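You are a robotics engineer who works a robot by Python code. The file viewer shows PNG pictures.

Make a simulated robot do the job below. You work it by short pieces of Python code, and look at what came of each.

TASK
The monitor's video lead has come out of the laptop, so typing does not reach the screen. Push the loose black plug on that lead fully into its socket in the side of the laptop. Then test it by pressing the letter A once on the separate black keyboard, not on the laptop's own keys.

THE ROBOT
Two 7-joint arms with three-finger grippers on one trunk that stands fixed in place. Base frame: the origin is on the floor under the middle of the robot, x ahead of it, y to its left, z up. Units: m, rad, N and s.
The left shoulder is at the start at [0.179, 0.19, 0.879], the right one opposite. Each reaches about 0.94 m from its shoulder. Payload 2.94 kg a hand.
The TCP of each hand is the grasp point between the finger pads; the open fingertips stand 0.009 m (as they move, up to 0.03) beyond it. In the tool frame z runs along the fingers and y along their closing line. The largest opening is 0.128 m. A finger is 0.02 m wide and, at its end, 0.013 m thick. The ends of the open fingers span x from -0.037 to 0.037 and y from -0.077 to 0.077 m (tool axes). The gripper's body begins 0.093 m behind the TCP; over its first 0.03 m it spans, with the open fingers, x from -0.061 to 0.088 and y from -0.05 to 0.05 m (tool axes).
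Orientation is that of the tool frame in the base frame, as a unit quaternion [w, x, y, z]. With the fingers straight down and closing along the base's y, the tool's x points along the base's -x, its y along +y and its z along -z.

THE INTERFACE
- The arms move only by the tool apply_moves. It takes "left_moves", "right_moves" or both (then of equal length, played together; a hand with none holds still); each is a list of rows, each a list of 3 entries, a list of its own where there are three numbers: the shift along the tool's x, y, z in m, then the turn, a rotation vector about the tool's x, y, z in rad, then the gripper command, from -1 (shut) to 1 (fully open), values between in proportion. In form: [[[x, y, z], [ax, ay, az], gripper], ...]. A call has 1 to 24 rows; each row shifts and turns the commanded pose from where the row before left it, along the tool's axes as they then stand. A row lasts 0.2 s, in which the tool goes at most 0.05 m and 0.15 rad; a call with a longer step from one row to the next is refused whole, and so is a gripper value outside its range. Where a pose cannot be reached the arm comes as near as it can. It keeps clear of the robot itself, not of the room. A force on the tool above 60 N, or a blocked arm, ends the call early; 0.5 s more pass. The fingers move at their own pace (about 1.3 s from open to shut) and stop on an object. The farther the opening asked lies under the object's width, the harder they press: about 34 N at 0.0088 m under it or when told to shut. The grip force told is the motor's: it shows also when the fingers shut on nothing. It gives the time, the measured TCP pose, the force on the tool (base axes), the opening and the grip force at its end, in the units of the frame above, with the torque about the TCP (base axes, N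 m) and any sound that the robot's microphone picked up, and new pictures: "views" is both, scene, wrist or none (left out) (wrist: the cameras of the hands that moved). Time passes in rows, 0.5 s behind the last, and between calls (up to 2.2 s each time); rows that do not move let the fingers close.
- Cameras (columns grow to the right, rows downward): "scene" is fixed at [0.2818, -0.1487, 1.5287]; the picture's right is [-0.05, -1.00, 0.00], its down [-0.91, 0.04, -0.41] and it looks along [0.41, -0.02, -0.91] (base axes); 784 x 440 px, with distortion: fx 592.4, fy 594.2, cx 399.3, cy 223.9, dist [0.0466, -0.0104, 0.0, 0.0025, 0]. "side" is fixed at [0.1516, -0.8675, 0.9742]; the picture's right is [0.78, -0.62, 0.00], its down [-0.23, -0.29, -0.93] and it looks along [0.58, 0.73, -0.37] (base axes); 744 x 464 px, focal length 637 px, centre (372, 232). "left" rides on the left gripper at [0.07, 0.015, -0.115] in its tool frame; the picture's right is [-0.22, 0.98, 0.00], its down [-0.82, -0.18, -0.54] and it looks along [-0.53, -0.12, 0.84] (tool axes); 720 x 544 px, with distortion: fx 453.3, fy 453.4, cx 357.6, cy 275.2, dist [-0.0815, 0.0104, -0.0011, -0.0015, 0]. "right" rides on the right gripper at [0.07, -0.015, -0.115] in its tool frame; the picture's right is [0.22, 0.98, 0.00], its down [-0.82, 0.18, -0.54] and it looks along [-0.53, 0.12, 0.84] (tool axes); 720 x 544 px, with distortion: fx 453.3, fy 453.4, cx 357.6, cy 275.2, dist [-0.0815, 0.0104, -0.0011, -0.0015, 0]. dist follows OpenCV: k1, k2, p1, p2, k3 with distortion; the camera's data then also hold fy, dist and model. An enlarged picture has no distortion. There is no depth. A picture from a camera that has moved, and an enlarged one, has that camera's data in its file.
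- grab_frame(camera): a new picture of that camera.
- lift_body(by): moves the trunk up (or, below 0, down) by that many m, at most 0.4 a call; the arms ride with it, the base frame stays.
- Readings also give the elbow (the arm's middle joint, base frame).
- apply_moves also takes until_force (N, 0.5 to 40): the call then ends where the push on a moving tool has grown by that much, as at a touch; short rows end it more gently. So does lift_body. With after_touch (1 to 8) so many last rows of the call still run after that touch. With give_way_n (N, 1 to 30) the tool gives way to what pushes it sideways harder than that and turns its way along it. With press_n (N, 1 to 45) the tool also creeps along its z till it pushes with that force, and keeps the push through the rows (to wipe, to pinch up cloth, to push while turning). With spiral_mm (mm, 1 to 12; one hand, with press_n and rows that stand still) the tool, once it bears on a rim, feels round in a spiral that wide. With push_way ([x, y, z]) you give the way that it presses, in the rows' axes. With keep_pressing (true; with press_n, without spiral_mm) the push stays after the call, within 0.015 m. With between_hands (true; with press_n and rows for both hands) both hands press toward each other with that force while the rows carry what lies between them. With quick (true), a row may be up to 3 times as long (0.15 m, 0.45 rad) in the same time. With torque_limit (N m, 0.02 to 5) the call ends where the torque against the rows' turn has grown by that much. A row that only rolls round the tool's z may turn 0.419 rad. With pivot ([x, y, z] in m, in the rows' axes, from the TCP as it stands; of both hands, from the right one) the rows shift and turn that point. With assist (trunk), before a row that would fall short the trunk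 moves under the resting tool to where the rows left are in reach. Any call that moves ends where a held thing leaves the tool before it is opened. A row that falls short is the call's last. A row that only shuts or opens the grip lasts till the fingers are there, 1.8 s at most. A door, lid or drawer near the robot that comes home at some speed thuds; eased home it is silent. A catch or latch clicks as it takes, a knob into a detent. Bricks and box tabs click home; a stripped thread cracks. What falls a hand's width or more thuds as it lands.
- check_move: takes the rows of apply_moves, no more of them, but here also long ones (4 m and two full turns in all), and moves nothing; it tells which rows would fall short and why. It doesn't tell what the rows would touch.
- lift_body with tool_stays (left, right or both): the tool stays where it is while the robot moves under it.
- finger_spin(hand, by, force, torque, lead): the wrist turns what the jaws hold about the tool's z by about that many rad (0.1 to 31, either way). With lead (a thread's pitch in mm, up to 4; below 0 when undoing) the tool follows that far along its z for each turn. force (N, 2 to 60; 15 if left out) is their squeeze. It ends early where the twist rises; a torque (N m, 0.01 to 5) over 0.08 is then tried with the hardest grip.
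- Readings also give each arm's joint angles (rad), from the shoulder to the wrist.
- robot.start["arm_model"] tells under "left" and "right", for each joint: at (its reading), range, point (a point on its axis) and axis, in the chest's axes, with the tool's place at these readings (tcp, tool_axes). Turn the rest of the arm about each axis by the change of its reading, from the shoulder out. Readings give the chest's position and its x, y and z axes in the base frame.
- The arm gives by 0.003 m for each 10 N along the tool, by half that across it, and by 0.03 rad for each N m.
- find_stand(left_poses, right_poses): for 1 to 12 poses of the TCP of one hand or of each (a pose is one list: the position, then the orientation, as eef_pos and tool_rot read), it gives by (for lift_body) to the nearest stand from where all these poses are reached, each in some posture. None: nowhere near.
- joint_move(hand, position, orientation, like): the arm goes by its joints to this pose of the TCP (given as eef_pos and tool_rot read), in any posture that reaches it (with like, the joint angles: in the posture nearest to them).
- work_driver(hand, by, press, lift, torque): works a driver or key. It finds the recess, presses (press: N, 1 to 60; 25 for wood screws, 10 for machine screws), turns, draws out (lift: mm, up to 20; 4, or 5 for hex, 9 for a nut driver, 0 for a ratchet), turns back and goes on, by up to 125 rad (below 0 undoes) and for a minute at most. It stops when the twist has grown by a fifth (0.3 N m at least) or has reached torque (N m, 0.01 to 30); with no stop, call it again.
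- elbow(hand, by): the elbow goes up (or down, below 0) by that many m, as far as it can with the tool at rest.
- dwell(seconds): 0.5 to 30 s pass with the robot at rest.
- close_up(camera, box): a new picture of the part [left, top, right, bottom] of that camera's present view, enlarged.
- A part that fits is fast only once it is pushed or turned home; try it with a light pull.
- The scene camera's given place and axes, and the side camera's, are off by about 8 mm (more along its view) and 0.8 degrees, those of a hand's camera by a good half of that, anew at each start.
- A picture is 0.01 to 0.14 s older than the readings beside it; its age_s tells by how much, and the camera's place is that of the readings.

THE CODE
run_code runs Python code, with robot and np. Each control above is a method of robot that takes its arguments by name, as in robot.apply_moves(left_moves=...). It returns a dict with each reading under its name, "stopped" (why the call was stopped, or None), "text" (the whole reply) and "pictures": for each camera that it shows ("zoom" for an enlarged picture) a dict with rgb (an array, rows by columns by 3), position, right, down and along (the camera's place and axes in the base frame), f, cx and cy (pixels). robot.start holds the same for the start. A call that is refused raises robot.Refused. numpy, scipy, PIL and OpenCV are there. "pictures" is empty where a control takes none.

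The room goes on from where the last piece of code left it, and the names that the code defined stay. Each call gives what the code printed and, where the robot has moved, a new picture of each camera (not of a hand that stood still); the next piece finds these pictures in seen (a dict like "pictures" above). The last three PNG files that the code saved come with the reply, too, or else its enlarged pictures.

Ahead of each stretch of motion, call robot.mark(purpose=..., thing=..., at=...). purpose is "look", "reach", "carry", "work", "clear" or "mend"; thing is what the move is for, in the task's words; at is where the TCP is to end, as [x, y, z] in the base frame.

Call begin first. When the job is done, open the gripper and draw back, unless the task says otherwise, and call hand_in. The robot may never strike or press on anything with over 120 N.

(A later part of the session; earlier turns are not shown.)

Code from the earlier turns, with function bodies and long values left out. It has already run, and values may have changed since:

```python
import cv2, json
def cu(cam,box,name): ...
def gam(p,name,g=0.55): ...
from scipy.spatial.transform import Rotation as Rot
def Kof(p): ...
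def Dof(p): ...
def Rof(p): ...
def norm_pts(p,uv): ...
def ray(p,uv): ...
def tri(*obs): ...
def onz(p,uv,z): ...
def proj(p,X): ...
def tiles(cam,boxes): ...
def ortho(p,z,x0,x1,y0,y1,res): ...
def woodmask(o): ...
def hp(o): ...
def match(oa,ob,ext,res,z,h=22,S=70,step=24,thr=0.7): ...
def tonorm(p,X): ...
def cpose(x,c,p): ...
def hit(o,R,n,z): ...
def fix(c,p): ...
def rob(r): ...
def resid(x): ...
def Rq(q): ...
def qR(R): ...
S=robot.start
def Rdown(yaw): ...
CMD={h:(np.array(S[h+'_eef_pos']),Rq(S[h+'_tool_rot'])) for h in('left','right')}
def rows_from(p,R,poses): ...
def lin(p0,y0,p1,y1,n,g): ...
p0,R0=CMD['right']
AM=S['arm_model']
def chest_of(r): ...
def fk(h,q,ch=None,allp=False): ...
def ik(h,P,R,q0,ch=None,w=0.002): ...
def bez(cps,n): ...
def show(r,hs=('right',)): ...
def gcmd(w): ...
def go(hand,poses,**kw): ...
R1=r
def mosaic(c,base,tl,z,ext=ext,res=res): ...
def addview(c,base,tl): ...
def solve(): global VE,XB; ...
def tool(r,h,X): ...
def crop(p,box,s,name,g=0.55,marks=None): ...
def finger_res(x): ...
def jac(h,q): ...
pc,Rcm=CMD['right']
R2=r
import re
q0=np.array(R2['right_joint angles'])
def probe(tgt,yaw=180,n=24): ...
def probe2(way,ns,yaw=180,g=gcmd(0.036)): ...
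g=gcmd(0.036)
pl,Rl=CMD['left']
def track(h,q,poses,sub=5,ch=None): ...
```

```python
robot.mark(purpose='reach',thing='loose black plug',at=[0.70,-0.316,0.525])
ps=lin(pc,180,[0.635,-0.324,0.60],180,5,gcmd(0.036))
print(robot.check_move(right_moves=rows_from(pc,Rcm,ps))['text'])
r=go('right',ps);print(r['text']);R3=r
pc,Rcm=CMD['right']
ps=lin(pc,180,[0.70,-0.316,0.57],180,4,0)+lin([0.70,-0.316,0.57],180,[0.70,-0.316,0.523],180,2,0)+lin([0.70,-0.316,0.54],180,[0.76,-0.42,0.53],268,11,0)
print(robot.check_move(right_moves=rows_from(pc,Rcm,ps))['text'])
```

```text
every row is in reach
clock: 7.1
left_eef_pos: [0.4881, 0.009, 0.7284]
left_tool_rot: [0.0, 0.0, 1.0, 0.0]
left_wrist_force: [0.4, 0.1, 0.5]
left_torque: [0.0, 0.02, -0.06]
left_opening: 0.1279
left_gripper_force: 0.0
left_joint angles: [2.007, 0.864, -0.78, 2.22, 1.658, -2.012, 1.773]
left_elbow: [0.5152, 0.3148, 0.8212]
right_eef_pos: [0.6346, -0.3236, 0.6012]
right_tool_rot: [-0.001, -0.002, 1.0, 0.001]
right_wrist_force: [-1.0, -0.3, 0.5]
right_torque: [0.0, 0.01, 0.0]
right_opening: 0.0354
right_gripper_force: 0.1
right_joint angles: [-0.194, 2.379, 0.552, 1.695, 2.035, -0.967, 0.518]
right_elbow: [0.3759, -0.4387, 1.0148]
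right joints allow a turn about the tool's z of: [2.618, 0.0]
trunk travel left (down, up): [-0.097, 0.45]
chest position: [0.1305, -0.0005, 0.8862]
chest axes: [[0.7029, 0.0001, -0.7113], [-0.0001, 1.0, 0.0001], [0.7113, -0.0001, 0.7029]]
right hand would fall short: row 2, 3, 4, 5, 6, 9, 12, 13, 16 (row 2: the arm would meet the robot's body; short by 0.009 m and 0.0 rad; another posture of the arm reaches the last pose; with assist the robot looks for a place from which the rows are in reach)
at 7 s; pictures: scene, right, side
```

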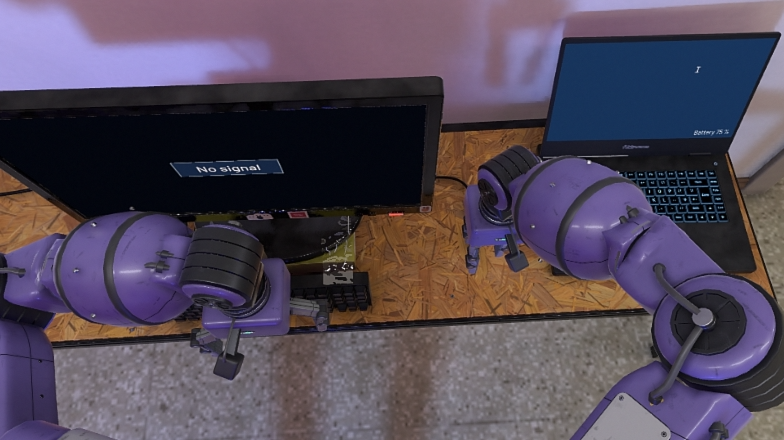

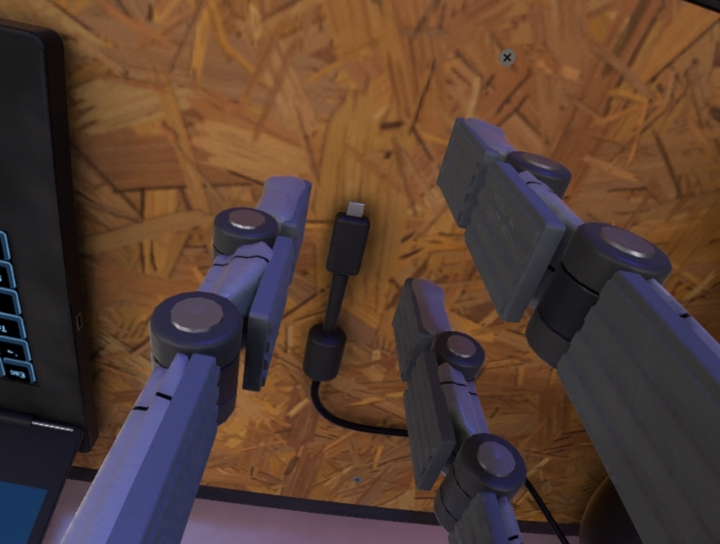

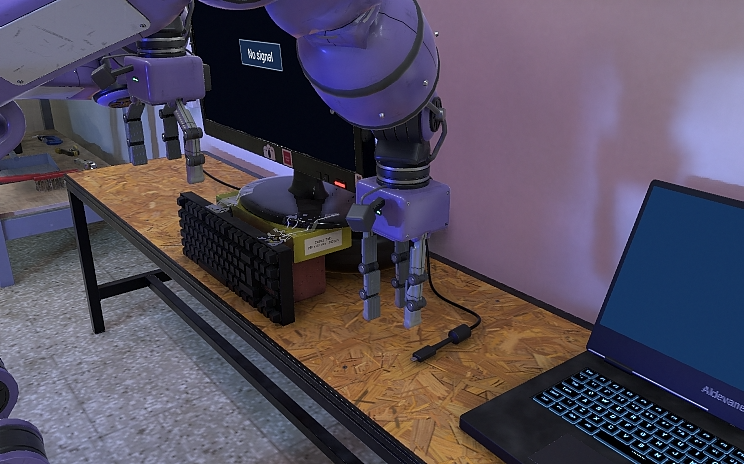

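```python
P3=dict(seen)
T3=tiles('right',[[60,0,360,225],[340,0,640,225],[50,170,290,350],[240,170,480,350],[200,330,480,540],[0,300,240,480]])
s3=cu('right',[20,280,140,370],'a.png');gam(s3,'a.png')
g3=cu('right',[290,195,410,285],'b.png');gam(g3,'b.png')
g3b=cu('right',[0,100,200,460],'c.png');gam(g3b,'c.png')
g3c=robot.close_up(camera='right',box=[270,295,390,385])['pictures']['zoom']
addview('right',P3['right'],T3);solve();print(finger_res.z)
CH=chest_of(R3);q0=np.array(R3['right_joint angles'])
print('null',np.linalg.svd(jac('right',q0))[2][-1])
for tgt in ([0.68,-0.32,0.58],):
  for like in ([2.2,1.45,-1.8,1.7,1.6,-1.2,0.6],[1.6,1.4,-0.9,1.7,1.4,-1.5,0.6]):
    q1,e=ik('right',np.array(tgt),Rdown(180),np.array(like));print(tgt,q1,e)
    for t in np.linspace(0,1,7):
        P,R,pts,_=fk('right',q0+(q1-q0)*t,allp=True);print('  ',P,R[:,2],pts[3],pts[5])
```

```text
scene 93 [-0.0047  0.0036  0.0072]
side 98 [-0.0047  0.0038  0.0072]
right 104 [-0.0047  0.0037  0.0072]
left 45 [-0.0047  0.0044  0.0072]
right 51 [-0.0033  0.0042  0.0072]
[[ 0.011   0.0041 -0.0007 -0.0048  0.002   0.0122]
 [ 0.0008 -0.0038 -0.0005  0.0068  0.0051  0.0001]
 [-0.0018 -0.0001  0.0163 -0.002  -0.0029  0.0099]
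 [ 0.0035 -0.0005  0.0067  0.0074 -0.003   0.0061]] 0.4924521836753186 0.4939999172769862
[[-0.0001  0.0005  0.0002  0.0004 -0.0013 -0.0005]
 [-0.0003 -0.     -0.0003 -0.0001  0.0011 -0.0002]
 [ 0.0008 -0.0006 -0.0002 -0.0006  0.0005  0.    ]
 [-0.0003  0.0002  0.0003  0.0004  0.0002  0.0002]]
sd [0.0003 0.0012 0.0018 0.0007 0.0009 0.001  0.0003 0.0012 0.0018 0.001  0.0011 0.0012 0.0022]
0.005854577668769839
null [-0.4051 -0.2813  0.6703 -0.0221 -0.41   -0.3195  0.1919]
[0.68, -0.32, 0.58] [ 2.268   1.5119 -1.7317  1.6513  1.7066 -1.2193  0.6069] 2.5985056270177474e-06
   [ 0.6355 -0.323   0.6   ] [-0.0009  0.0003 -1.    ] [ 0.3755 -0.4411  1.0174] [ 0.6358 -0.323   0.838 ]
   [ 0.6311 -0.4336  0.6466] [ 0.086  -0.0627 -0.9943] [ 0.3138 -0.4813  1.031 ] [ 0.6107 -0.4187  0.8833]
   [ 0.6088 -0.4924  0.6426] [ 0.1098 -0.0329 -0.9934] [ 0.2709 -0.5159  1.0042] [ 0.5827 -0.4846  0.8791]
   [ 0.6006 -0.4905  0.6039] [ 0.0929  0.0522 -0.9943] [ 0.2633 -0.5359  0.9565] [ 0.5785 -0.5029  0.8406]
   [ 0.6158 -0.4401  0.5657] [ 0.0478  0.1262 -0.9909] [ 0.2932 -0.5353  0.9143] [ 0.6045 -0.4702  0.8015]
   [ 0.6453 -0.3717  0.5545] [-0.0001  0.1205 -0.9927] [ 0.3473 -0.5136  0.9013] [ 0.6453 -0.4004  0.7907]
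   [ 0.68 -0.32  0.58] [ 0.  0. -1.] [ 0.4021 -0.4753  0.9297] [ 0.68  -0.32   0.818]
[0.68, -0.32, 0.58] [ 1.6385  1.4287 -0.8558  1.6409  1.4709 -1.5282  0.6123] 1.9350624739524962e-06
   [ 0.6355 -0.323   0.6   ] [-0.0009  0.0003 -1.    ] [ 0.3755 -0.4411  1.0174] [ 0.6358 -0.323   0.838 ]
   [ 0.6333 -0.4175  0.6452] [ 0.0686 -0.0646 -0.9956] [ 0.3205 -0.4822  1.0218] [ 0.617  -0.4021  0.8821]
   [ 0.6158 -0.4754  0.6521] [ 0.0864 -0.0665 -0.9941] [ 0.2797 -0.5163  0.994 ] [ 0.5952 -0.4596  0.8887]
   [ 0.6058 -0.4894  0.6284] [ 0.0717 -0.0233 -0.9972] [ 0.2652 -0.5375  0.9453] [ 0.5887 -0.4838  0.8657]
   [ 0.6152 -0.4605  0.5951] [ 0.0393  0.0294 -0.9988] [ 0.2819 -0.541   0.8918] [ 0.6059 -0.4675  0.8328]
   [ 0.6429 -0.3988  0.5743] [ 0.0056  0.0483 -0.9988] [ 0.3263 -0.5242  0.8506] [ 0.6416 -0.4103  0.812 ]
   [ 0.68 -0.32  0.58] [ 0.  0. -1.] [ 0.3876 -0.4874  0.8355] [ 0.68  -0.32   0.818]
at 7 s; pictures: a.png, b.png, c.png
```

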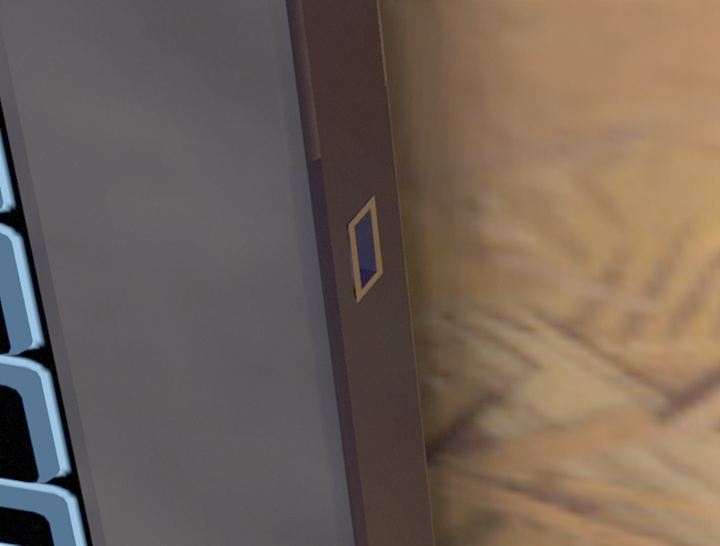

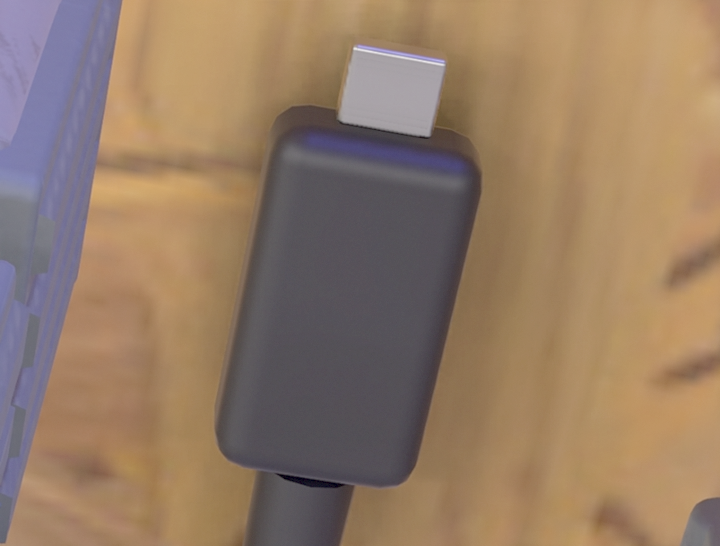

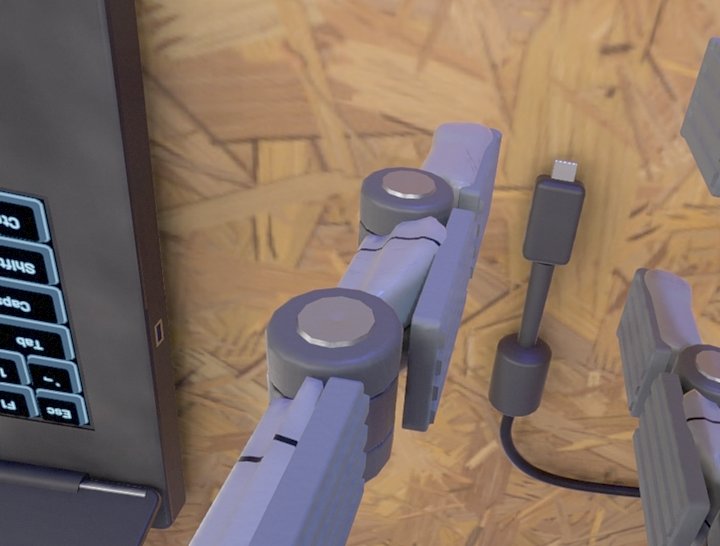

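```python
robot.mark(purpose='reach',thing='loose black plug',at=[0.70,-0.316,0.525])
tgt=np.array([0.69,-0.322,0.59])
q1,e=ik('right',tgt,Rdown(180),np.array([2.0,1.5,-1.35,1.65,1.6,-1.35,0.6]));print(q1)
for t in np.linspace(0,1,7):
    P,R,pts,_=fk('right',q0+(q1-q0)*t,allp=True);print('  ',P,R[:,2],pts[3],pts[5])
r=robot.joint_move(hand='right',position=tgt.tolist(),orientation=[0,0,1,0],like=q1.tolist())
print(r['text']);CMD['right']=(tgt,Rdown(180));R4=r
pc,Rcm=CMD['right']
ps=lin(pc,180,[0.705,-0.316,0.52],180,4,0)+lin([0.70,-0.316,0.54],180,[0.76,-0.42,0.53],268,11,0)
print(robot.check_move(right_moves=rows_from(pc,Rcm,ps))['text'])
```

```text
[ 2.0059  1.4949 -1.3459  1.6121  1.6239 -1.3672  0.5951]
   [ 0.6355 -0.323   0.6   ] [-0.0009  0.0003 -1.    ] [ 0.3755 -0.4411  1.0174] [ 0.6358 -0.323   0.838 ]
   [ 0.6342 -0.427   0.6484] [ 0.0807 -0.065  -0.9946] [ 0.3173 -0.4809  1.028 ] [ 0.615  -0.4115  0.8852]
   [ 0.6153 -0.487   0.6521] [ 0.1031 -0.0509 -0.9934] [ 0.2756 -0.5148  1.0021] [ 0.5908 -0.4749  0.8885]
   [ 0.6071 -0.4946  0.6221] [ 0.088  0.015 -0.996] [ 0.2649 -0.5355  0.9553] [ 0.5862 -0.4982  0.8591]
   [ 0.6212 -0.4556  0.5869] [ 0.0489  0.081  -0.9955] [ 0.2891 -0.5372  0.909 ] [ 0.6096 -0.4748  0.8238]
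   [ 0.6522 -0.3894  0.572 ] [ 0.006   0.0886 -0.9961] [ 0.3399 -0.5182  0.884 ] [ 0.6508 -0.4105  0.8091]
   [ 0.69  -0.322  0.59 ] [ 0.  0. -1.] [ 0.3998 -0.4808  0.8943] [ 0.69  -0.322  0.828]
Traceback (most recent call last):
  File "code32", line 6, in <module>
    r=robot.joint_move(hand='right',position=tgt.tolist(),orientation=[0,0,1,0],like=q1.tolist())
Refused: it found no way there; nothing moved
at 7 s; pictures: scene, side
```

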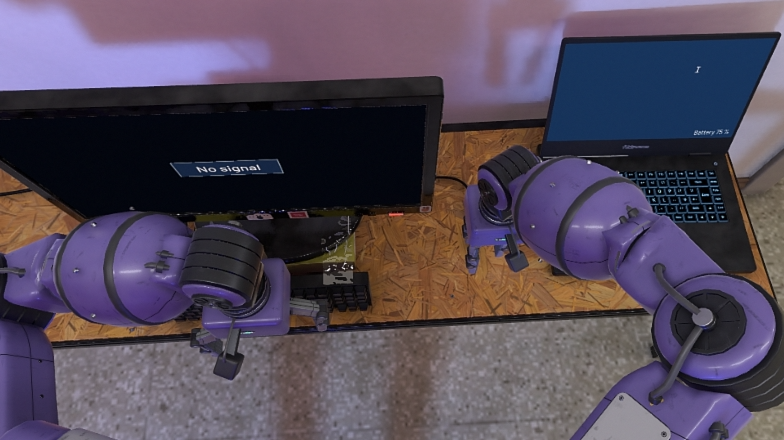

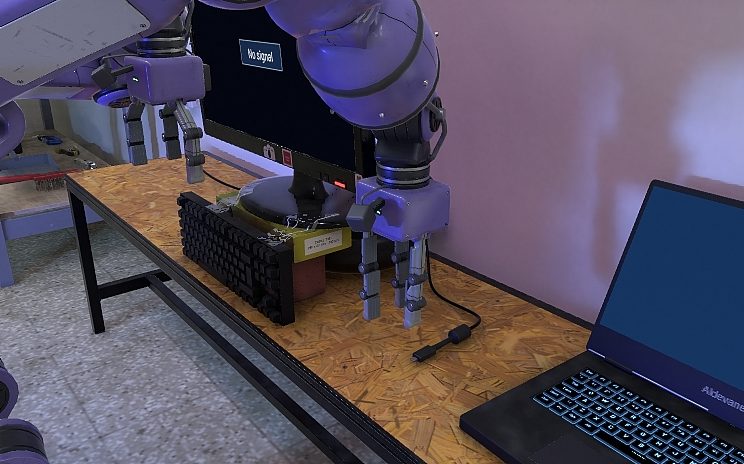

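```python
def Rfwd(pitch=0,yaw=0,roll=0):
    R=np.stack([[0,0,-1.],[0,1.,0],[1.,0,0]],1)
    return Rot.from_euler('ZYX',[yaw,pitch,roll],degrees=True).as_matrix()@R
for P,R,n in (([0.757,-0.45,0.53],Rdown(268),'d'),([0.757,-0.45,0.56],Rdown(268),'d'),([0.757,-0.45,0.62],Rdown(268),'d'),([0.80,-0.35,0.53],Rdown(268),'d'),([0.83,-0.35,0.56],Rdown(268),'d'),([0.80,-0.45,0.60],Rdown(268),'d'),([0.763,-0.417,0.527],Rdown(268),'d'),([0.705,-0.316,0.522],Rdown(180),'d'),([0.90,-0.35,0.80],Rfwd(),'f')):
    print(P,n,robot.find_stand(right_poses=[P+qR(R)])['text'])
pc,Rcm=CMD['right']
g=gcmd(0.036)
for n in (4,8,16,24):
    print(n,robot.check_move(right_moves=rows_from(pc,Rcm,lin(pc,180,[0.705,-0.316,0.525],180,n,g)))['text'])
```

```text
[0.757, -0.45, 0.53] d by: None
[0.757, -0.45, 0.56] d by: None
[0.757, -0.45, 0.62] d by: 0.0
[0.8, -0.35, 0.53] d by: None
[0.83, -0.35, 0.56] d by: None
[0.8, -0.45, 0.6] d by: None
[0.763, -0.417, 0.527] d by: 0.0
[0.705, -0.316, 0.522] d by: 0.0
[0.9, -0.35, 0.8] f by: 0.0
4 right hand would fall short: row 2, 3, 4 (row 2: the arm would meet the robot's body; short by 0.026 m and 0.0 rad; another posture of the arm reaches the last pose; with assist the robot looks for a place from which the rows are in reach)
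8 right hand would fall short: row 3, 4, 5, 6, 7, 8 (row 3: the arm would meet the robot's body; short by 0.013 m and 0.0 rad; another posture of the arm reaches the last pose; with assist the robot looks for a place from which the rows are in reach)
16 right hand would fall short: row 5, 6, 7, 8, 9, 10, 11, 12, 13, 14, 15, 16 (row 5: the arm would meet the robot's body; short by 0.007 m and 0.0 rad; another posture of the arm reaches the last pose; with assist the robot looks for a place from which the rows are in reach)
24 right hand would fall short: row 7, 8, 9, 10, 11, 12, 13, 14, 15, 16, 17, 18, 19, 20, 21, 22, 23, 24 (row 7: the arm would meet the robot's body; short by 0.004 m and 0.0 rad; another posture of the arm reaches the last pose; with assist the robot looks for a place from which the rows are in reach)
at 7 s; pictures: scene, side
```

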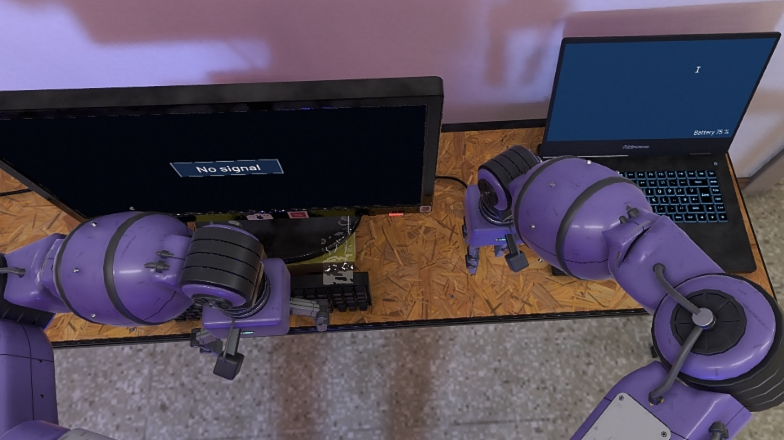

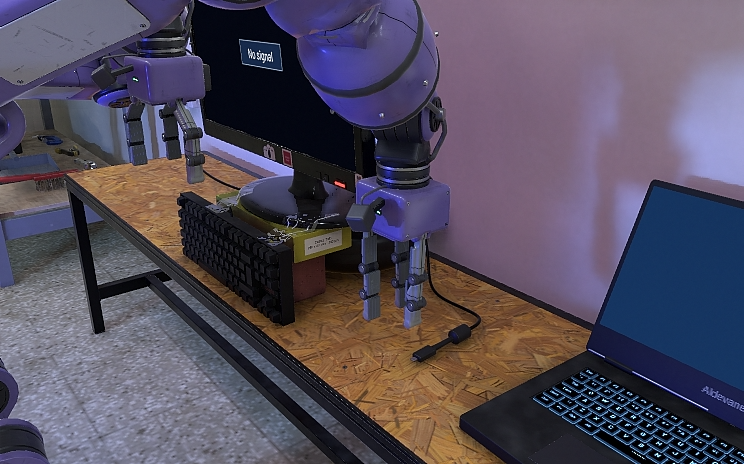

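```python
lo,hi=np.array(AM['right']['range']).T;mid=(lo+hi)/2;half=(hi-lo)/2
def manifold(h,P,R,q,steps=60,ds=0.06):
    q,e=ik(h,P,R,q);res_=[q]
    for sgn in(1,-1):
        qq=q.copy();prev=sgn*np.linalg.svd(jac(h,q))[2][-1];L=[]
        for k in range(steps):
            n=np.linalg.svd(jac(h,qq))[2][-1]
            if n@prev<0:n=-n
            prev=n;q2,e=ik(h,P,R,qq+ds*n)
            if np.linalg.norm(q2-qq)<0.01:break
            qq=q2;L.append(qq)
        res_=res_+L if sgn==1 else L[::-1]+res_
    return np.array(res_)
Pc,Rc=fk('right',q0)
for q in manifold('right',Pc,Rc,q0)[::3]:
    J=jac('right',q);print(q.round(2),fk('right',q,allp=True)[2][3],'mid',round(((q-mid)**2).sum(),2),round((((q-mid)/half)**2).sum(),3),'manip',round(np.sqrt(np.linalg.det(J@J.T)),4))
for P,y in(([0.705,-0.316,0.522],180),([0.763,-0.417,0.527],268)):
    print(P)
    for q in manifold('right',np.array(P),Rdown(y),q0)[::3]:
        print(q.round(2),fk('right',q,allp=True)[2][3],'mid',round(((q-mid)**2).sum(),2))
```

```text
[-0.04  2.57  0.23  1.7   2.32 -0.79  0.36] [ 0.3912 -0.3917  1.0602] mid 9.46 2.165 manip 0.0491
[-0.07  2.52  0.3   1.7   2.24 -0.83  0.41] [ 0.3872 -0.405   1.051 ] mid 9.15 2.094 manip 0.0476
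[-0.11  2.45  0.4   1.7   2.14 -0.89  0.46] [ 0.3819 -0.422   1.0371] mid 8.86 2.022 manip 0.0468
[-0.17  2.4   0.51  1.7   2.06 -0.95  0.51] [ 0.377  -0.4368  1.0223] mid 8.73 1.984 manip 0.0477
[-0.25  2.35  0.63  1.69  1.99 -1.    0.54] [ 0.3728 -0.449   1.0078] mid 8.76 1.981 manip 0.0501
[-0.33  2.31  0.76  1.69  1.93 -1.06  0.56] [ 0.3691 -0.4587  0.9941] mid 8.94 2.01 manip 0.0535
[-0.43  2.28  0.89  1.68  1.87 -1.1   0.58] [ 0.3661 -0.4664  0.9814] mid 9.24 2.068 manip 0.0575
[-0.53  2.25  1.02  1.68  1.83 -1.14  0.59] [ 0.3635 -0.4726  0.9698] mid 9.66 2.15 manip 0.0614
[-0.63  2.24  1.16  1.68  1.79 -1.18  0.6 ] [ 0.3612 -0.4775  0.9589] mid 10.17 2.253 manip 0.0649
[-0.74  2.23  1.29  1.67  1.75 -1.22  0.61] [ 0.3592 -0.4815  0.9487] mid 10.77 2.377 manip 0.0678
[-0.85  2.22  1.42  1.67  1.71 -1.25  0.62] [ 0.3573 -0.4848  0.9388] mid 11.46 2.518 manip 0.0699
[-0.96  2.22  1.56  1.67  1.68 -1.29  0.62] [ 0.3556 -0.4876  0.929 ] mid 12.22 2.677 manip 0.0711
[-1.07  2.22  1.69  1.67  1.64 -1.32  0.62] [ 0.3539 -0.4899  0.9191] mid 13.06 2.853 manip 0.0713
[-1.15  2.22  1.79  1.67  1.62 -1.35  0.63] [ 0.3527 -0.4914  0.9115] mid 13.72 2.994 manip 0.0709
[0.705, -0.316, 0.522]
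[-0.62  2.57  0.8   1.32  2.12 -0.92  0.38] [ 0.4386 -0.3947  0.9516] mid 10.64
[-0.69  2.53  0.93  1.32  2.03 -0.96  0.42] [ 0.4339 -0.405   0.94  ] mid 10.72
[-0.76  2.51  1.06  1.31  1.94 -1.01  0.44] [ 0.4293 -0.4139  0.9281] mid 10.93
[-0.84  2.49  1.19  1.31  1.87 -1.06  0.46] [ 0.425  -0.4214  0.9159] mid 11.27
[-0.92  2.47  1.32  1.31  1.8  -1.11  0.47] [ 0.4208 -0.4277  0.9036] mid 11.72
[-1.01  2.46  1.45  1.31  1.73 -1.16  0.48] [ 0.4169 -0.4328  0.8911] mid 12.27
[-1.1   2.46  1.59  1.31  1.66 -1.2   0.49] [ 0.413  -0.4368  0.8783] mid 12.91
[0.763, -0.417, 0.527]
[-1.1   2.57  1.57  0.8   1.81 -1.25 -1.47] [ 0.434  -0.4089  0.8633] mid 15.9
at 7 s; pictures: none, as the robot has not moved
```

```python
def Rtilt(yaw,pitch,roll=0): return Rot.from_euler('yx',[-pitch,roll],degrees=True).as_matrix()@Rdown(yaw)
def seg(a,Ra,b,Rb,n,g):
    rv=Rot.from_matrix(Rb@Ra.T).as_rotvec();a=np.array(a,float);b=np.array(b,float)
    return [(a+(b-a)*k/n,Rot.from_rotvec(rv*k/n).as_matrix()@Ra,g) for k in range(1,n+1)]
print('left',robot.find_stand(left_poses=[[0.8,0.35,0.53]+qR(Rdown(180))])['text'],robot.check_move(left_moves=rows_from(pl,Rl,lin(pl,180,[0.8,0.35,0.53],180,12,1)))['text'])
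print('right far',robot.find_stand(right_poses=[[1.05,-0.35,0.8]+qR(Rfwd())])['text'])
for mid_,pt in (([0.65,-0.335,0.66],45),([0.6,-0.335,0.66],45),([0.55,-0.335,0.66],30),([0.65,-0.4,0.66],60)):
    Rm=Rtilt(180,pt)
    ps=seg(pc,Rcm,mid_,Rm,6,g)+seg(mid_,Rm,[0.72,-0.33,0.60],Rtilt(180,pt*0.6),4,g)+seg([0.72,-0.33,0.60],Rtilt(180,pt*0.6),[0.705,-0.316,0.525],Rdown(180),6,g)+lin([0.705,-0.316,0.53],180,[0.763,-0.42,0.527],268,8,g)
    print(mid_,pt,Rm[:,2],robot.check_move(right_moves=rows_from(pc,Rcm,ps))['text'])
```

```text
left by: 0.0 every row is in reach
right far by: None
[0.65, -0.335, 0.66] 45 [ 0.7071  0.     -0.7071] right hand would fall short: row 12, 13, 14, 15, 16, 17, 18, 19, 20, 21, 22, 23, 24 (row 12: the arm would meet the robot's body; short by 0.012 m and 0.07 rad; another posture of the arm reaches the last pose; with assist the robot looks for a place from which the rows are in reach)
[0.6, -0.335, 0.66] 45 [ 0.7071  0.     -0.7071] right hand would fall short: row 12, 13, 14, 15, 16, 17, 18, 19, 20, 21, 22, 23, 24 (row 12: the arm would meet the robot's body; short by 0.006 m and 0.035 rad; another posture of the arm reaches the last pose; with assist the robot looks for a place from which the rows are in reach)
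[0.55, -0.335, 0.66] 30 [ 0.5    0.    -0.866] right hand would fall short: row 12, 13, 14, 15, 16, 17, 18, 19, 20, 21, 22, 23, 24 (row 12: the arm would meet the robot's body; short by 0.012 m and 0.052 rad; another posture of the arm reaches the last pose; with assist the robot looks for a place from which the rows are in reach)
[0.65, -0.4, 0.66] 60 [ 0.866  0.    -0.5  ] right hand would fall short: row 12, 13, 14, 15, 16, 17, 18, 19, 20, 21, 22, 23, 24 (row 12: the arm would meet the robot's body; short by 0.01 m and 0.07 rad; another posture of the arm reaches the last pose; with assist the robot looks for a place from which the rows are in reach)
at 7 s; pictures: scene, side
```

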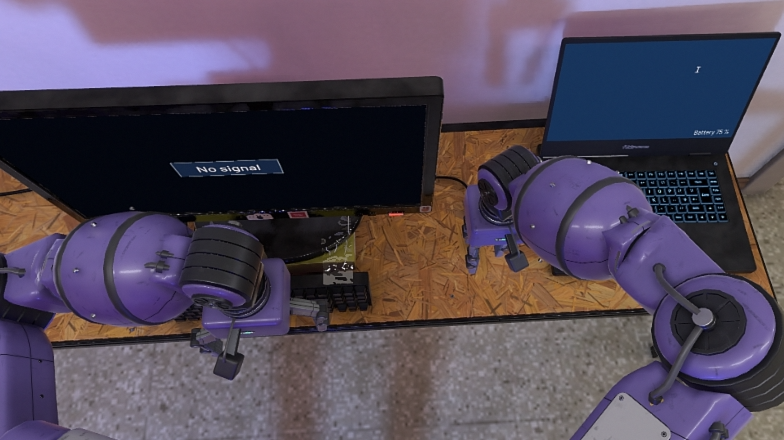

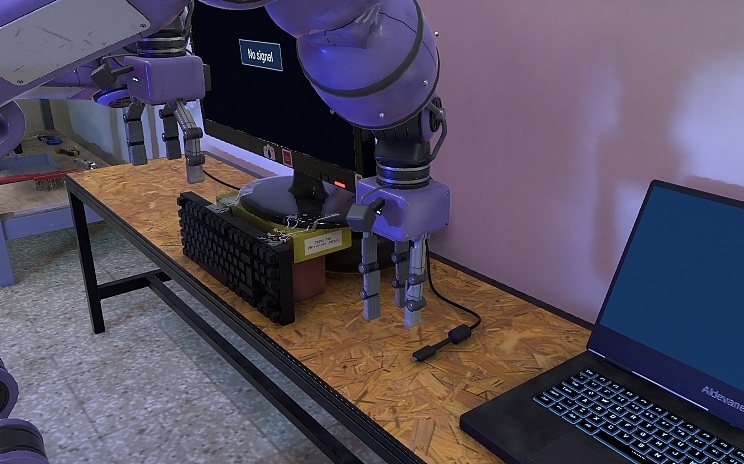

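```python
_A={h:np.array(AM[h]['axis'])/np.linalg.norm(AM[h]['axis'],axis=1)[:,None] for h in AM}
_K={h:[np.array([[0,-a[2],a[1]],[a[2],0,-a[0]],[-a[1],a[0],0]]) for a in _A[h]] for h in AM}
_P={h:np.array(AM[h]['point']) for h in AM}
def fkj(h,q):
    cp,cR=CH;m=AM[h];R=cR.copy();t=cp.copy();pts=np.zeros((7,3));axs=np.zeros((7,3))
    for i in range(7):
        p=_P[h][i];pts[i]=R@p+t;axs[i]=R@_A[h][i];th=q[i]-m['at'][i];K=_K[h][i]
        Ri=np.eye(3)+np.sin(th)*K+(1-np.cos(th))*K@K;t=R@(p-Ri@p)+t;R=R@Ri
    P=R@np.array(m['tcp'])+t
    return P,R@np.array(m['tool_axes']).T,np.vstack([np.cross(axs,P-pts).T,axs.T]),pts
def sim(h,q,poses,rest=None,k=0.1,its=8,sub=2,lam=1e-4):
    q=np.array(q,float);out=[];rest=mid if rest is None else rest
    for p2,R2_,_ in poses:
        p1,R1_,_,_=fkj(h,q);rv=cv2.Rodrigues(R2_@R1_.T)[0].ravel()
        for s_ in range(1,sub+1):
            pt=p1+(p2-p1)*s_/sub;Rt=cv2.Rodrigues(rv*s_/sub)[0]@R1_
            for it in range(its):
                p,R,J,_=fkj(h,q);e=np.r_[pt-p,cv2.Rodrigues(Rt@R.T)[0].ravel()]
                Ji=J.T@np.linalg.inv(J@J.T+lam*np.eye(6))
                q=np.clip(q+Ji@e+(np.eye(7)-Ji@J)@(k*(rest-q)),lo,hi)
        out.append(q.copy())
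    return np.array(out)
qs=np.array(S['right_joint angles'])
print('real',R1['right_joint angles'],R3['right_joint angles'])
for name,rest in(('mid',mid),('start',qs)):
  for k,its in((0.02,3),(0.05,4),(0.1,8),(0.2,20)):
    a=sim('right',qs,lin(p0,180,[0.53,-0.335,0.665],180,7,0),rest,k,its)[-1]
    b=sim('right',R2['right_joint angles'],lin([0.53,-0.335,0.665],180,[0.635,-0.324,0.60],180,5,0),rest,k,its)[-1]
    c=sim('right',q0,ps[:16],rest,k,its)
    print(name,k,its,a.round(2),b.round(2),'\n      ',c[5].round(2),c[-1].round(2))
```

```text
real [-0.211, 1.92, 0.955, 2.063, 1.745, -1.391, 0.723] [-0.194, 2.379, 0.552, 1.695, 2.035, -0.967, 0.518]
mid 0.02 3 [ 0.27  1.91  0.49  2.09  1.76 -1.4   0.74] [ 1.29  1.36 -0.35  1.8   1.36 -1.76  0.65] 
       [ 0.26  1.24  0.47  2.22  0.61 -0.82  0.75] [ 1.38  1.1  -0.39  1.49  1.1  -1.74  0.47]
mid 0.05 4 [ 0.7   1.84  0.11  2.12  1.72 -1.47  0.75] [ 1.28  1.34 -0.32  1.8   1.34 -1.78  0.64] 
       [ 0.34  1.13  0.48  2.23  0.65 -0.9   0.62] [ 1.35  1.03 -0.28  1.49  1.02 -1.81  0.43]
mid 0.1 8 [ 0.74  1.8   0.09  2.12  1.7  -1.52  0.76] [ 1.26  1.29 -0.26  1.8   1.3  -1.83  0.63] 
       [ 0.39  1.07  0.49  2.23  0.66 -0.95  0.54] [ 1.33  0.97 -0.2   1.49  0.94 -1.86  0.39]
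mid 0.2 20 [ 0.74  1.81  0.09  2.12  1.71 -1.51  0.76] [ 1.25  1.27 -0.24  1.8   1.28 -1.85  0.62] 
       [ 0.39  1.07  0.49  2.23  0.66 -0.95  0.54] [ 1.33  0.94 -0.16  1.48  0.91 -1.89  0.37]
start 0.02 3 [-0.32  1.92  1.06  2.06  1.74 -1.39  0.73] [ 1.23  1.22 -0.17  1.8   1.24 -1.9   0.6 ] 
       [-0.03  1.52  0.54  2.2   0.41 -0.65  1.19] [-0.72  2.52  0.99  1.32  1.98 -0.99  0.43]
start 0.05 4 [-0.36  1.92  1.1   2.06  1.73 -1.39  0.73] [ 1.22  1.14 -0.09  1.8   1.16 -1.98  0.57] 
       [-0.12  1.57  0.59  2.2   0.36 -0.63  1.3 ] [-0.87  2.48  1.25  1.31  1.84 -1.09  0.47]
start 0.1 8 [-0.4   1.92  1.14  2.06  1.73 -1.39  0.73] [ 1.21  1.12 -0.07  1.8   1.14 -2.    0.56] 
       [ 0.24  1.27  0.47  2.22  0.6  -0.8   0.79] [ 1.33  0.95 -0.18  1.49  0.92 -1.88  0.38]
start 0.2 20 [-0.42  1.92  1.16  2.06  1.73 -1.39  0.73] [ 1.21  1.12 -0.07  1.8   1.14 -2.01  0.56] 
       [ 0.39  1.07  0.5   2.23  0.66 -0.95  0.54] [ 1.33  0.95 -0.17  1.49  0.92 -1.88  0.38]
at 7 s; pictures: none, as the robot has not moved
```

```python
import time
t0=time.time()
G=[0.705,-0.316,0.525];I_=[0.763,-0.42,0.527]
def chk(vias):
    ps=[];a,Ra=pc,Rcm
    for b,Rb in vias: ps+=seg(a,Ra,b,Rb,2,g);a,Ra=b,Rb
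    ps+=seg(a,Ra,G,Rdown(180),2,g)+seg(G,Rdown(180),I_,Rdown(268),2,g)
    return robot.check_move(right_moves=rows_from(pc,Rcm,ps))['text'].replace('right hand would fall short','').replace('; with assist the robot looks for a place from which the rows are in reach','')
for v,pt in (([0.5,-0.35,0.55],90),([0.6,-0.35,0.6],90),([0.4,-0.35,0.5],60),([0.35,-0.4,0.3],0),([0.45,-0.4,0.6],45),([0.5,-0.1,0.55],30)):
    print(v,pt,chk([(v,Rtilt(180,pt))]))
    print('   +fwd',chk([(v,Rtilt(180,pt)),(np.array(v)+[0.3,0,0],Rtilt(180,pt))]))
for P,R in (([0.95,-0.35,0.8],Rfwd()),([1.0,-0.35,0.8],Rfwd()),([0.9,0.0,0.6],Rfwd()),([0.6,0.2,0.4],Rdown(180)),([0.7,-0.1,0.5],Rdown(180)),([0.8,-0.3,0.5],Rfwd())):
    print(P,robot.find_stand(right_poses=[P+qR(R)])['text'])
print(time.time()-t0)
```

```text
[0.5, -0.35, 0.55] 90 : row 4, 5, 6 (row 4: the arm would meet the robot's body; short by 0.039 m and 0.297 rad; another posture of the arm reaches the last pose)
   +fwd : row 6, 7, 8 (row 6: the arm would meet the robot's body; short by 0.047 m and 0.716 rad; another posture of the arm reaches the last pose)
[0.6, -0.35, 0.6] 90 : row 4, 5, 6 (row 4: the arm would meet the robot's body; short by 0.034 m and 0.401 rad; another posture of the arm reaches the last pose)
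   +fwd : row 5, 6, 7, 8 (row 5: the arm would meet the robot's body; short by 0.049 m and 0.367 rad; another posture of the arm reaches the last pose)
[0.4, -0.35, 0.5] 60 : row 2, 3, 4, 5, 6 (row 2: the arm would meet the robot's body; short by 0.075 m and 0.297 rad; another posture of the arm reaches the last pose)
   +fwd : row 2, 6, 7, 8 (row 2: the arm would meet the robot's body; short by 0.075 m and 0.297 rad; another posture of the arm reaches the last pose)
[0.35, -0.4, 0.3] 0 : row 1, 2, 3, 4, 5, 6 (row 1: the arm would meet the robot's body; short by 0.053 m and 0.0 rad; another posture of the arm reaches the last pose)
   +fwd : row 1, 2, 3, 4, 5, 6, 7, 8 (row 1: the arm would meet the robot's body; short by 0.053 m and 0.0 rad; another posture of the arm reaches the last pose)
[0.45, -0.4, 0.6] 45 : row 2, 4, 5, 6 (row 2: the arm would meet the robot's body; short by 0.029 m and 0.122 rad; another posture of the arm reaches the last pose)
   +fwd : row 2, 5, 6, 7, 8 (row 2: the arm would meet the robot's body; short by 0.029 m and 0.122 rad; another posture of the arm reaches the last pose)
[0.5, -0.1, 0.55] 30 : row 2, 3, 4, 5, 6 (row 2: the arm would meet the robot's body; short by 0.088 m and 0.175 rad; another posture of the arm reaches the last pose)
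   +fwd : row 2, 3, 4, 5, 6, 7, 8 (row 2: the arm would meet the robot's body; short by 0.088 m and 0.175 rad; another posture of the arm reaches the last pose)
[0.95, -0.35, 0.8] by: 0.0
[1.0, -0.35, 0.8] by: 0.0
[0.9, 0.0, 0.6] by: None
[0.6, 0.2, 0.4] by: 0.0
[0.7, -0.1, 0.5] by: 0.0
[0.8, -0.3, 0.5] by: 0.0
13.491638660430908
at 7 s; pictures: scene, side
```

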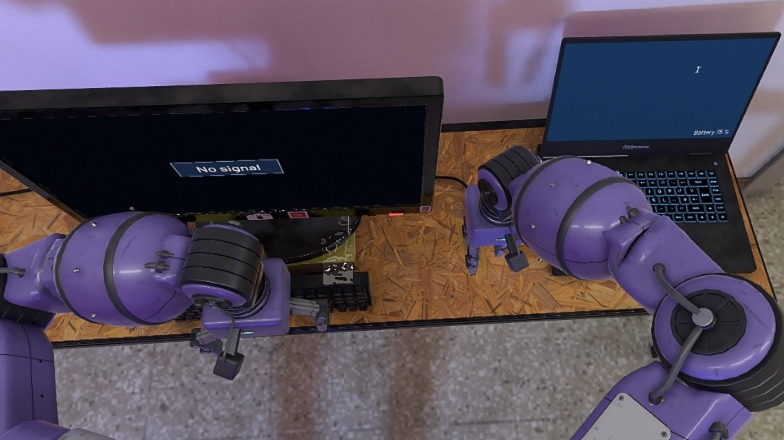

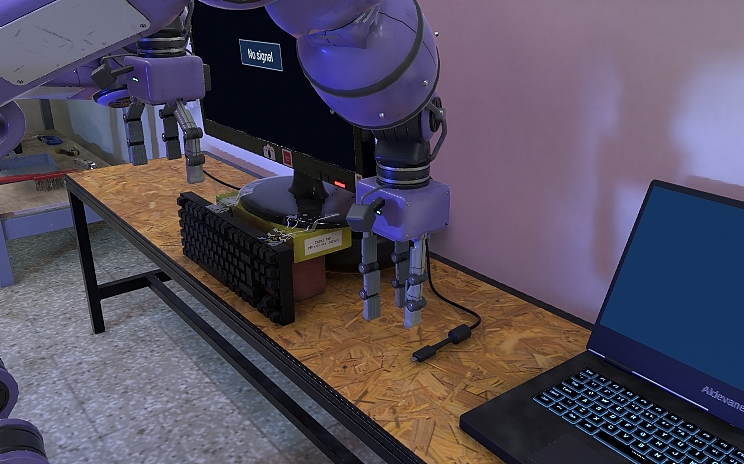

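```python
def pathinfo(h,qa,qb):
    Ps=[];W=[]
    for t in np.linspace(0,1,21):
        P,R,J,pts=fkj(h,qa+(qb-qa)*t);Ps.append(P);W.append(pts[5])
    Ps=np.array(Ps);W=np.array(W);a,b=Ps[0],Ps[-1];u=b-a;tt=np.clip((Ps-a)@u/(u@u),0,1)
    return 'dev %.3f zmin %.3f ymax %.3f wristymax %.3f'%(np.linalg.norm(Ps-a-tt[:,None]*u,axis=1).max(),Ps[:,2].min(),Ps[:,1].max(),W[:,1].max())
for tgt in ([0.69,-0.322,0.59],[0.66,-0.36,0.61],[0.66,-0.40,0.62]):
    print(tgt)
    for q in manifold('right',np.array(tgt),Rdown(180),np.array([1.6,1.4,-0.9,1.7,1.4,-1.5,0.6]))[::6]:
        print('  ',q.round(2),pathinfo('right',q0,q))
```

```text
[0.69, -0.322, 0.59]
   [ 2.83  1.31 -2.57  1.59  2.08 -0.91  0.45] dev 0.174 zmin 0.498 ymax -0.296 wristymax -0.322
   [ 2.71  1.4  -2.35  1.6   1.95 -1.01  0.51] dev 0.180 zmin 0.521 ymax -0.315 wristymax -0.322
   [ 2.54  1.46 -2.08  1.61  1.83 -1.12  0.55] dev 0.183 zmin 0.540 ymax -0.322 wristymax -0.322
   [ 2.35  1.49 -1.81  1.61  1.75 -1.21  0.58] dev 0.184 zmin 0.556 ymax -0.322 wristymax -0.322
   [ 2.15  1.5  -1.54  1.61  1.67 -1.3   0.59] dev 0.182 zmin 0.567 ymax -0.322 wristymax -0.322
   [ 1.95  1.49 -1.26  1.61  1.6  -1.4   0.6 ] dev 0.180 zmin 0.574 ymax -0.322 wristymax -0.322
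   [ 1.76  1.45 -0.99  1.61  1.52 -1.5   0.59] dev 0.178 zmin 0.579 ymax -0.322 wristymax -0.322
   [ 1.59  1.37 -0.72  1.6   1.42 -1.62  0.58] dev 0.178 zmin 0.581 ymax -0.322 wristymax -0.322
   [ 1.46  1.26 -0.47  1.59  1.29 -1.76  0.55] dev 0.182 zmin 0.581 ymax -0.322 wristymax -0.322
   [ 1.38  1.12 -0.25  1.59  1.13 -1.91  0.49] dev 0.191 zmin 0.580 ymax -0.322 wristymax -0.322
[0.66, -0.36, 0.61]
   [ 2.91  1.48 -2.57  1.67  1.97 -1.    0.45] dev 0.156 zmin 0.536 ymax -0.323 wristymax -0.323
   [ 2.76  1.55 -2.33  1.68  1.87 -1.1   0.49] dev 0.159 zmin 0.557 ymax -0.323 wristymax -0.323
   [ 2.56  1.6  -2.06  1.69  1.79 -1.18  0.52] dev 0.160 zmin 0.575 ymax -0.323 wristymax -0.323
   [ 2.35  1.63 -1.78  1.69  1.74 -1.26  0.53] dev 0.157 zmin 0.586 ymax -0.323 wristymax -0.323
   [ 2.13  1.63 -1.51  1.69  1.69 -1.32  0.54] dev 0.153 zmin 0.595 ymax -0.323 wristymax -0.323
   [ 1.91  1.62 -1.23  1.69  1.64 -1.39  0.55] dev 0.148 zmin 0.600 ymax -0.323 wristymax -0.323
   [ 1.71  1.59 -0.96  1.69  1.59 -1.47  0.55] dev 0.142 zmin 0.600 ymax -0.323 wristymax -0.323
   [ 1.52  1.52 -0.69  1.68  1.51 -1.58  0.55] dev 0.140 zmin 0.600 ymax -0.323 wristymax -0.323
   [ 1.37  1.41 -0.43  1.67  1.4  -1.71  0.53] dev 0.142 zmin 0.600 ymax -0.323 wristymax -0.323
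   [ 1.29  1.27 -0.21  1.66  1.26 -1.87  0.49] dev 0.149 zmin 0.600 ymax -0.323 wristymax -0.323
[0.66, -0.4, 0.62]
   [ 2.93  1.55 -2.57  1.61  1.97 -1.06  0.35] dev 0.135 zmin 0.550 ymax -0.323 wristymax -0.323
   [ 2.77  1.61 -2.33  1.62  1.88 -1.14  0.38] dev 0.138 zmin 0.571 ymax -0.323 wristymax -0.323
   [ 2.57  1.66 -2.05  1.63  1.81 -1.22  0.41] dev 0.137 zmin 0.588 ymax -0.323 wristymax -0.323
   [ 2.35  1.68 -1.78  1.63  1.76 -1.28  0.42] dev 0.134 zmin 0.599 ymax -0.323 wristymax -0.323
   [ 2.13  1.68 -1.5   1.63  1.72 -1.34  0.43] dev 0.129 zmin 0.600 ymax -0.323 wristymax -0.323
   [ 1.9   1.67 -1.23  1.63  1.67 -1.4   0.44] dev 0.123 zmin 0.600 ymax -0.323 wristymax -0.323
   [ 1.69  1.64 -0.95  1.63  1.62 -1.47  0.44] dev 0.117 zmin 0.600 ymax -0.323 wristymax -0.323
   [ 1.5   1.58 -0.68  1.62  1.55 -1.56  0.45] dev 0.113 zmin 0.600 ymax -0.323 wristymax -0.323
   [ 1.35  1.48 -0.42  1.61  1.45 -1.68  0.44] dev 0.114 zmin 0.600 ymax -0.323 wristymax -0.323
   [ 1.26  1.34 -0.18  1.6   1.3  -1.84  0.4 ] dev 0.121 zmin 0.600 ymax -0.323 wristymax -0.323
   [ 1.24  1.18  0.01  1.6   1.12 -2.    0.34] dev 0.134 zmin 0.600 ymax -0.323 wristymax -0.323
at 7 s; pictures: none, as the robot has not moved
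```

```python
robot.mark(purpose='reach',thing='loose black plug',at=[0.70,-0.316,0.525])
done=False
for tgt in ([0.69,-0.335,0.60],[0.68,-0.36,0.61],[0.68,-0.40,0.62]):
    for lk in ([1.6,1.4,-0.8,1.6,1.45,-1.6,0.58],[2.1,1.5,-1.5,1.6,1.65,-1.3,0.58]):
        q1,e=ik('right',np.array(tgt),Rdown(180),np.array(lk))
        try:
            r=robot.joint_move(hand='right',position=list(tgt),orientation=[0.0,0.0,1.0,0.0],like=q1.round(3).tolist())
            done=True;print(tgt,q1);print(r['text']);CMD['right']=(np.array(tgt),Rdown(180));break
        except robot.Refused as ex: print(tgt,q1.round(2),ex)
    if done:break
```

```text
[0.69, -0.335, 0.6] [ 1.63  1.42 -0.77  1.59  1.46 -1.59  0.56] it found no way there; nothing moved
[0.69, -0.335, 0.6] [ 2.12  1.52 -1.49  1.6   1.68 -1.33  0.56] it found no way there; nothing moved
[0.68, -0.36, 0.61] [ 1.6   1.48 -0.75  1.6   1.5  -1.58  0.52] it found no way there; nothing moved
[0.68, -0.36, 0.61] [ 2.12  1.58 -1.48  1.61  1.69 -1.34  0.51] it found no way there; nothing moved
[0.68, -0.4, 0.62] [ 1.58  1.53 -0.74  1.54  1.53 -1.57  0.42] it found no way there; nothing moved
[0.68, -0.4, 0.62] [ 2.12  1.63 -1.48  1.55  1.72 -1.36  0.4 ] it found no way there; nothing moved
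at 7 s; pictures: scene, side
```

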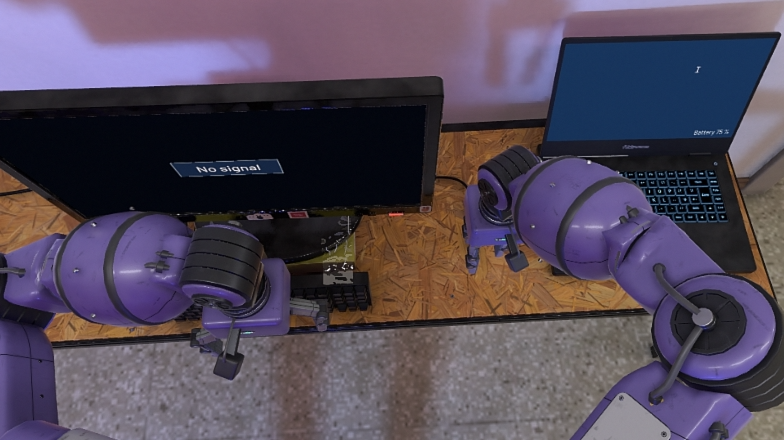

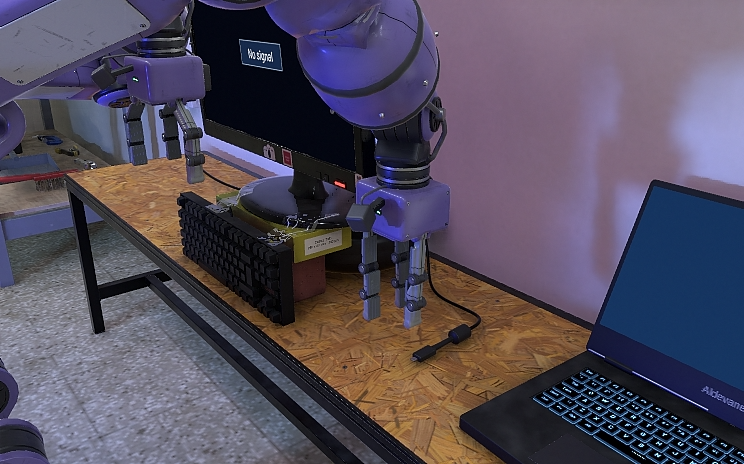

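```python
def short(t): return t.replace('hand would fall short','').replace('; with assist the robot looks for a place from which the rows are in reach','')
for tgt in ([0.69,-0.335,0.60],[0.68,-0.36,0.58],[0.70,-0.40,0.60],[0.70,-0.316,0.58],[0.70,-0.316,0.55],[0.72,-0.35,0.58],[0.75,-0.35,0.58]):
    print(tgt,short(robot.check_move(right_moves=rows_from(pc,Rcm,lin(pc,180,tgt,180,4,g)))['text']))
# small moves around the present pose
for d in ([0,0,0],[0,0,0.02],[0,0,-0.02],[0,0,-0.05],[0,0,-0.08],[0.02,0,0],[0.04,0,0],[0,0.02,0],[0,0.05,0],[0,-0.05,0]):
    print(d,short(robot.check_move(right_moves=rows_from(pc,Rcm,lin(pc,180,pc+d,180,4,g)))['text']))
for yaw in (150,170,185,190,210,270):
    print(yaw,short(robot.check_move(right_moves=rows_from(pc,Rcm,lin(pc,180,pc,yaw,12,g)))['text']))
ps=lin(pl,180,[0.705,0.316,0.525],180,12,1)+lin([0.705,0.316,0.525],180,[0.763,0.42,0.527],92,12,1)
print('mirror',short(robot.check_move(left_moves=rows_from(pl,Rl,ps))['text']))
```

```text
[0.69, -0.335, 0.6] right : row 4 (row 4: the arm would meet the robot's body; short by 0.014 m and 0.0 rad; the last pose is in reach with the trunk moved by -0.05 m)
[0.68, -0.36, 0.58] right : row 4 (row 4: the arm would meet the robot's body; short by 0.015 m and 0.0 rad; the last pose is in reach with the trunk moved by -0.05 m)
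[0.7, -0.4, 0.6] right : row 3, 4 (row 3: the arm would meet the robot's body; short by 0.013 m and 0.0 rad; the last pose is in reach with the trunk moved by -0.05 m)
[0.7, -0.316, 0.58] right : row 2, 3, 4 (row 2: the arm would meet the robot's body; short by 0.009 m and 0.0 rad; the last pose is in reach with the trunk moved by -0.05 m)
[0.7, -0.316, 0.55] right : row 2, 3, 4 (row 2: the arm would meet the robot's body; short by 0.01 m and 0.0 rad; the last pose is in reach with the trunk moved by 0.05 m)
[0.72, -0.35, 0.58] right : row 2, 3, 4 (row 2: the arm would meet the robot's body; short by 0.012 m and 0.0 rad; another posture of the arm reaches the last pose)
[0.75, -0.35, 0.58] right : row 2, 3, 4 (row 2: the arm would meet the robot's body; short by 0.029 m and 0.0 rad; another posture of the arm reaches the last pose)
[0, 0, 0] every row is in reach
[0, 0, 0.02] every row is in reach
[0, 0, -0.02] every row is in reach
[0, 0, -0.05] right : row 4 (row 4: the arm would meet the robot's body; short by 0.005 m and 0.0 rad; another posture of the arm reaches the last pose)
[0, 0, -0.08] right : row 3, 4 (row 3: the arm would meet the robot's body; short by 0.02 m and 0.0 rad; another posture of the arm reaches the last pose)
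[0.02, 0, 0] every row is in reach
[0.04, 0, 0] every row is in reach
[0, 0.02, 0] every row is in reach
[0, 0.05, 0] every row is in reach
[0, -0.05, 0] every row is in reach
150 every row is in reach
170 every row is in reach
185 every row is in reach
190 every row is in reach
210 every row is in reach
270 every row is in reach
mirror every row is in reach
at 7 s; pictures: scene, side
```

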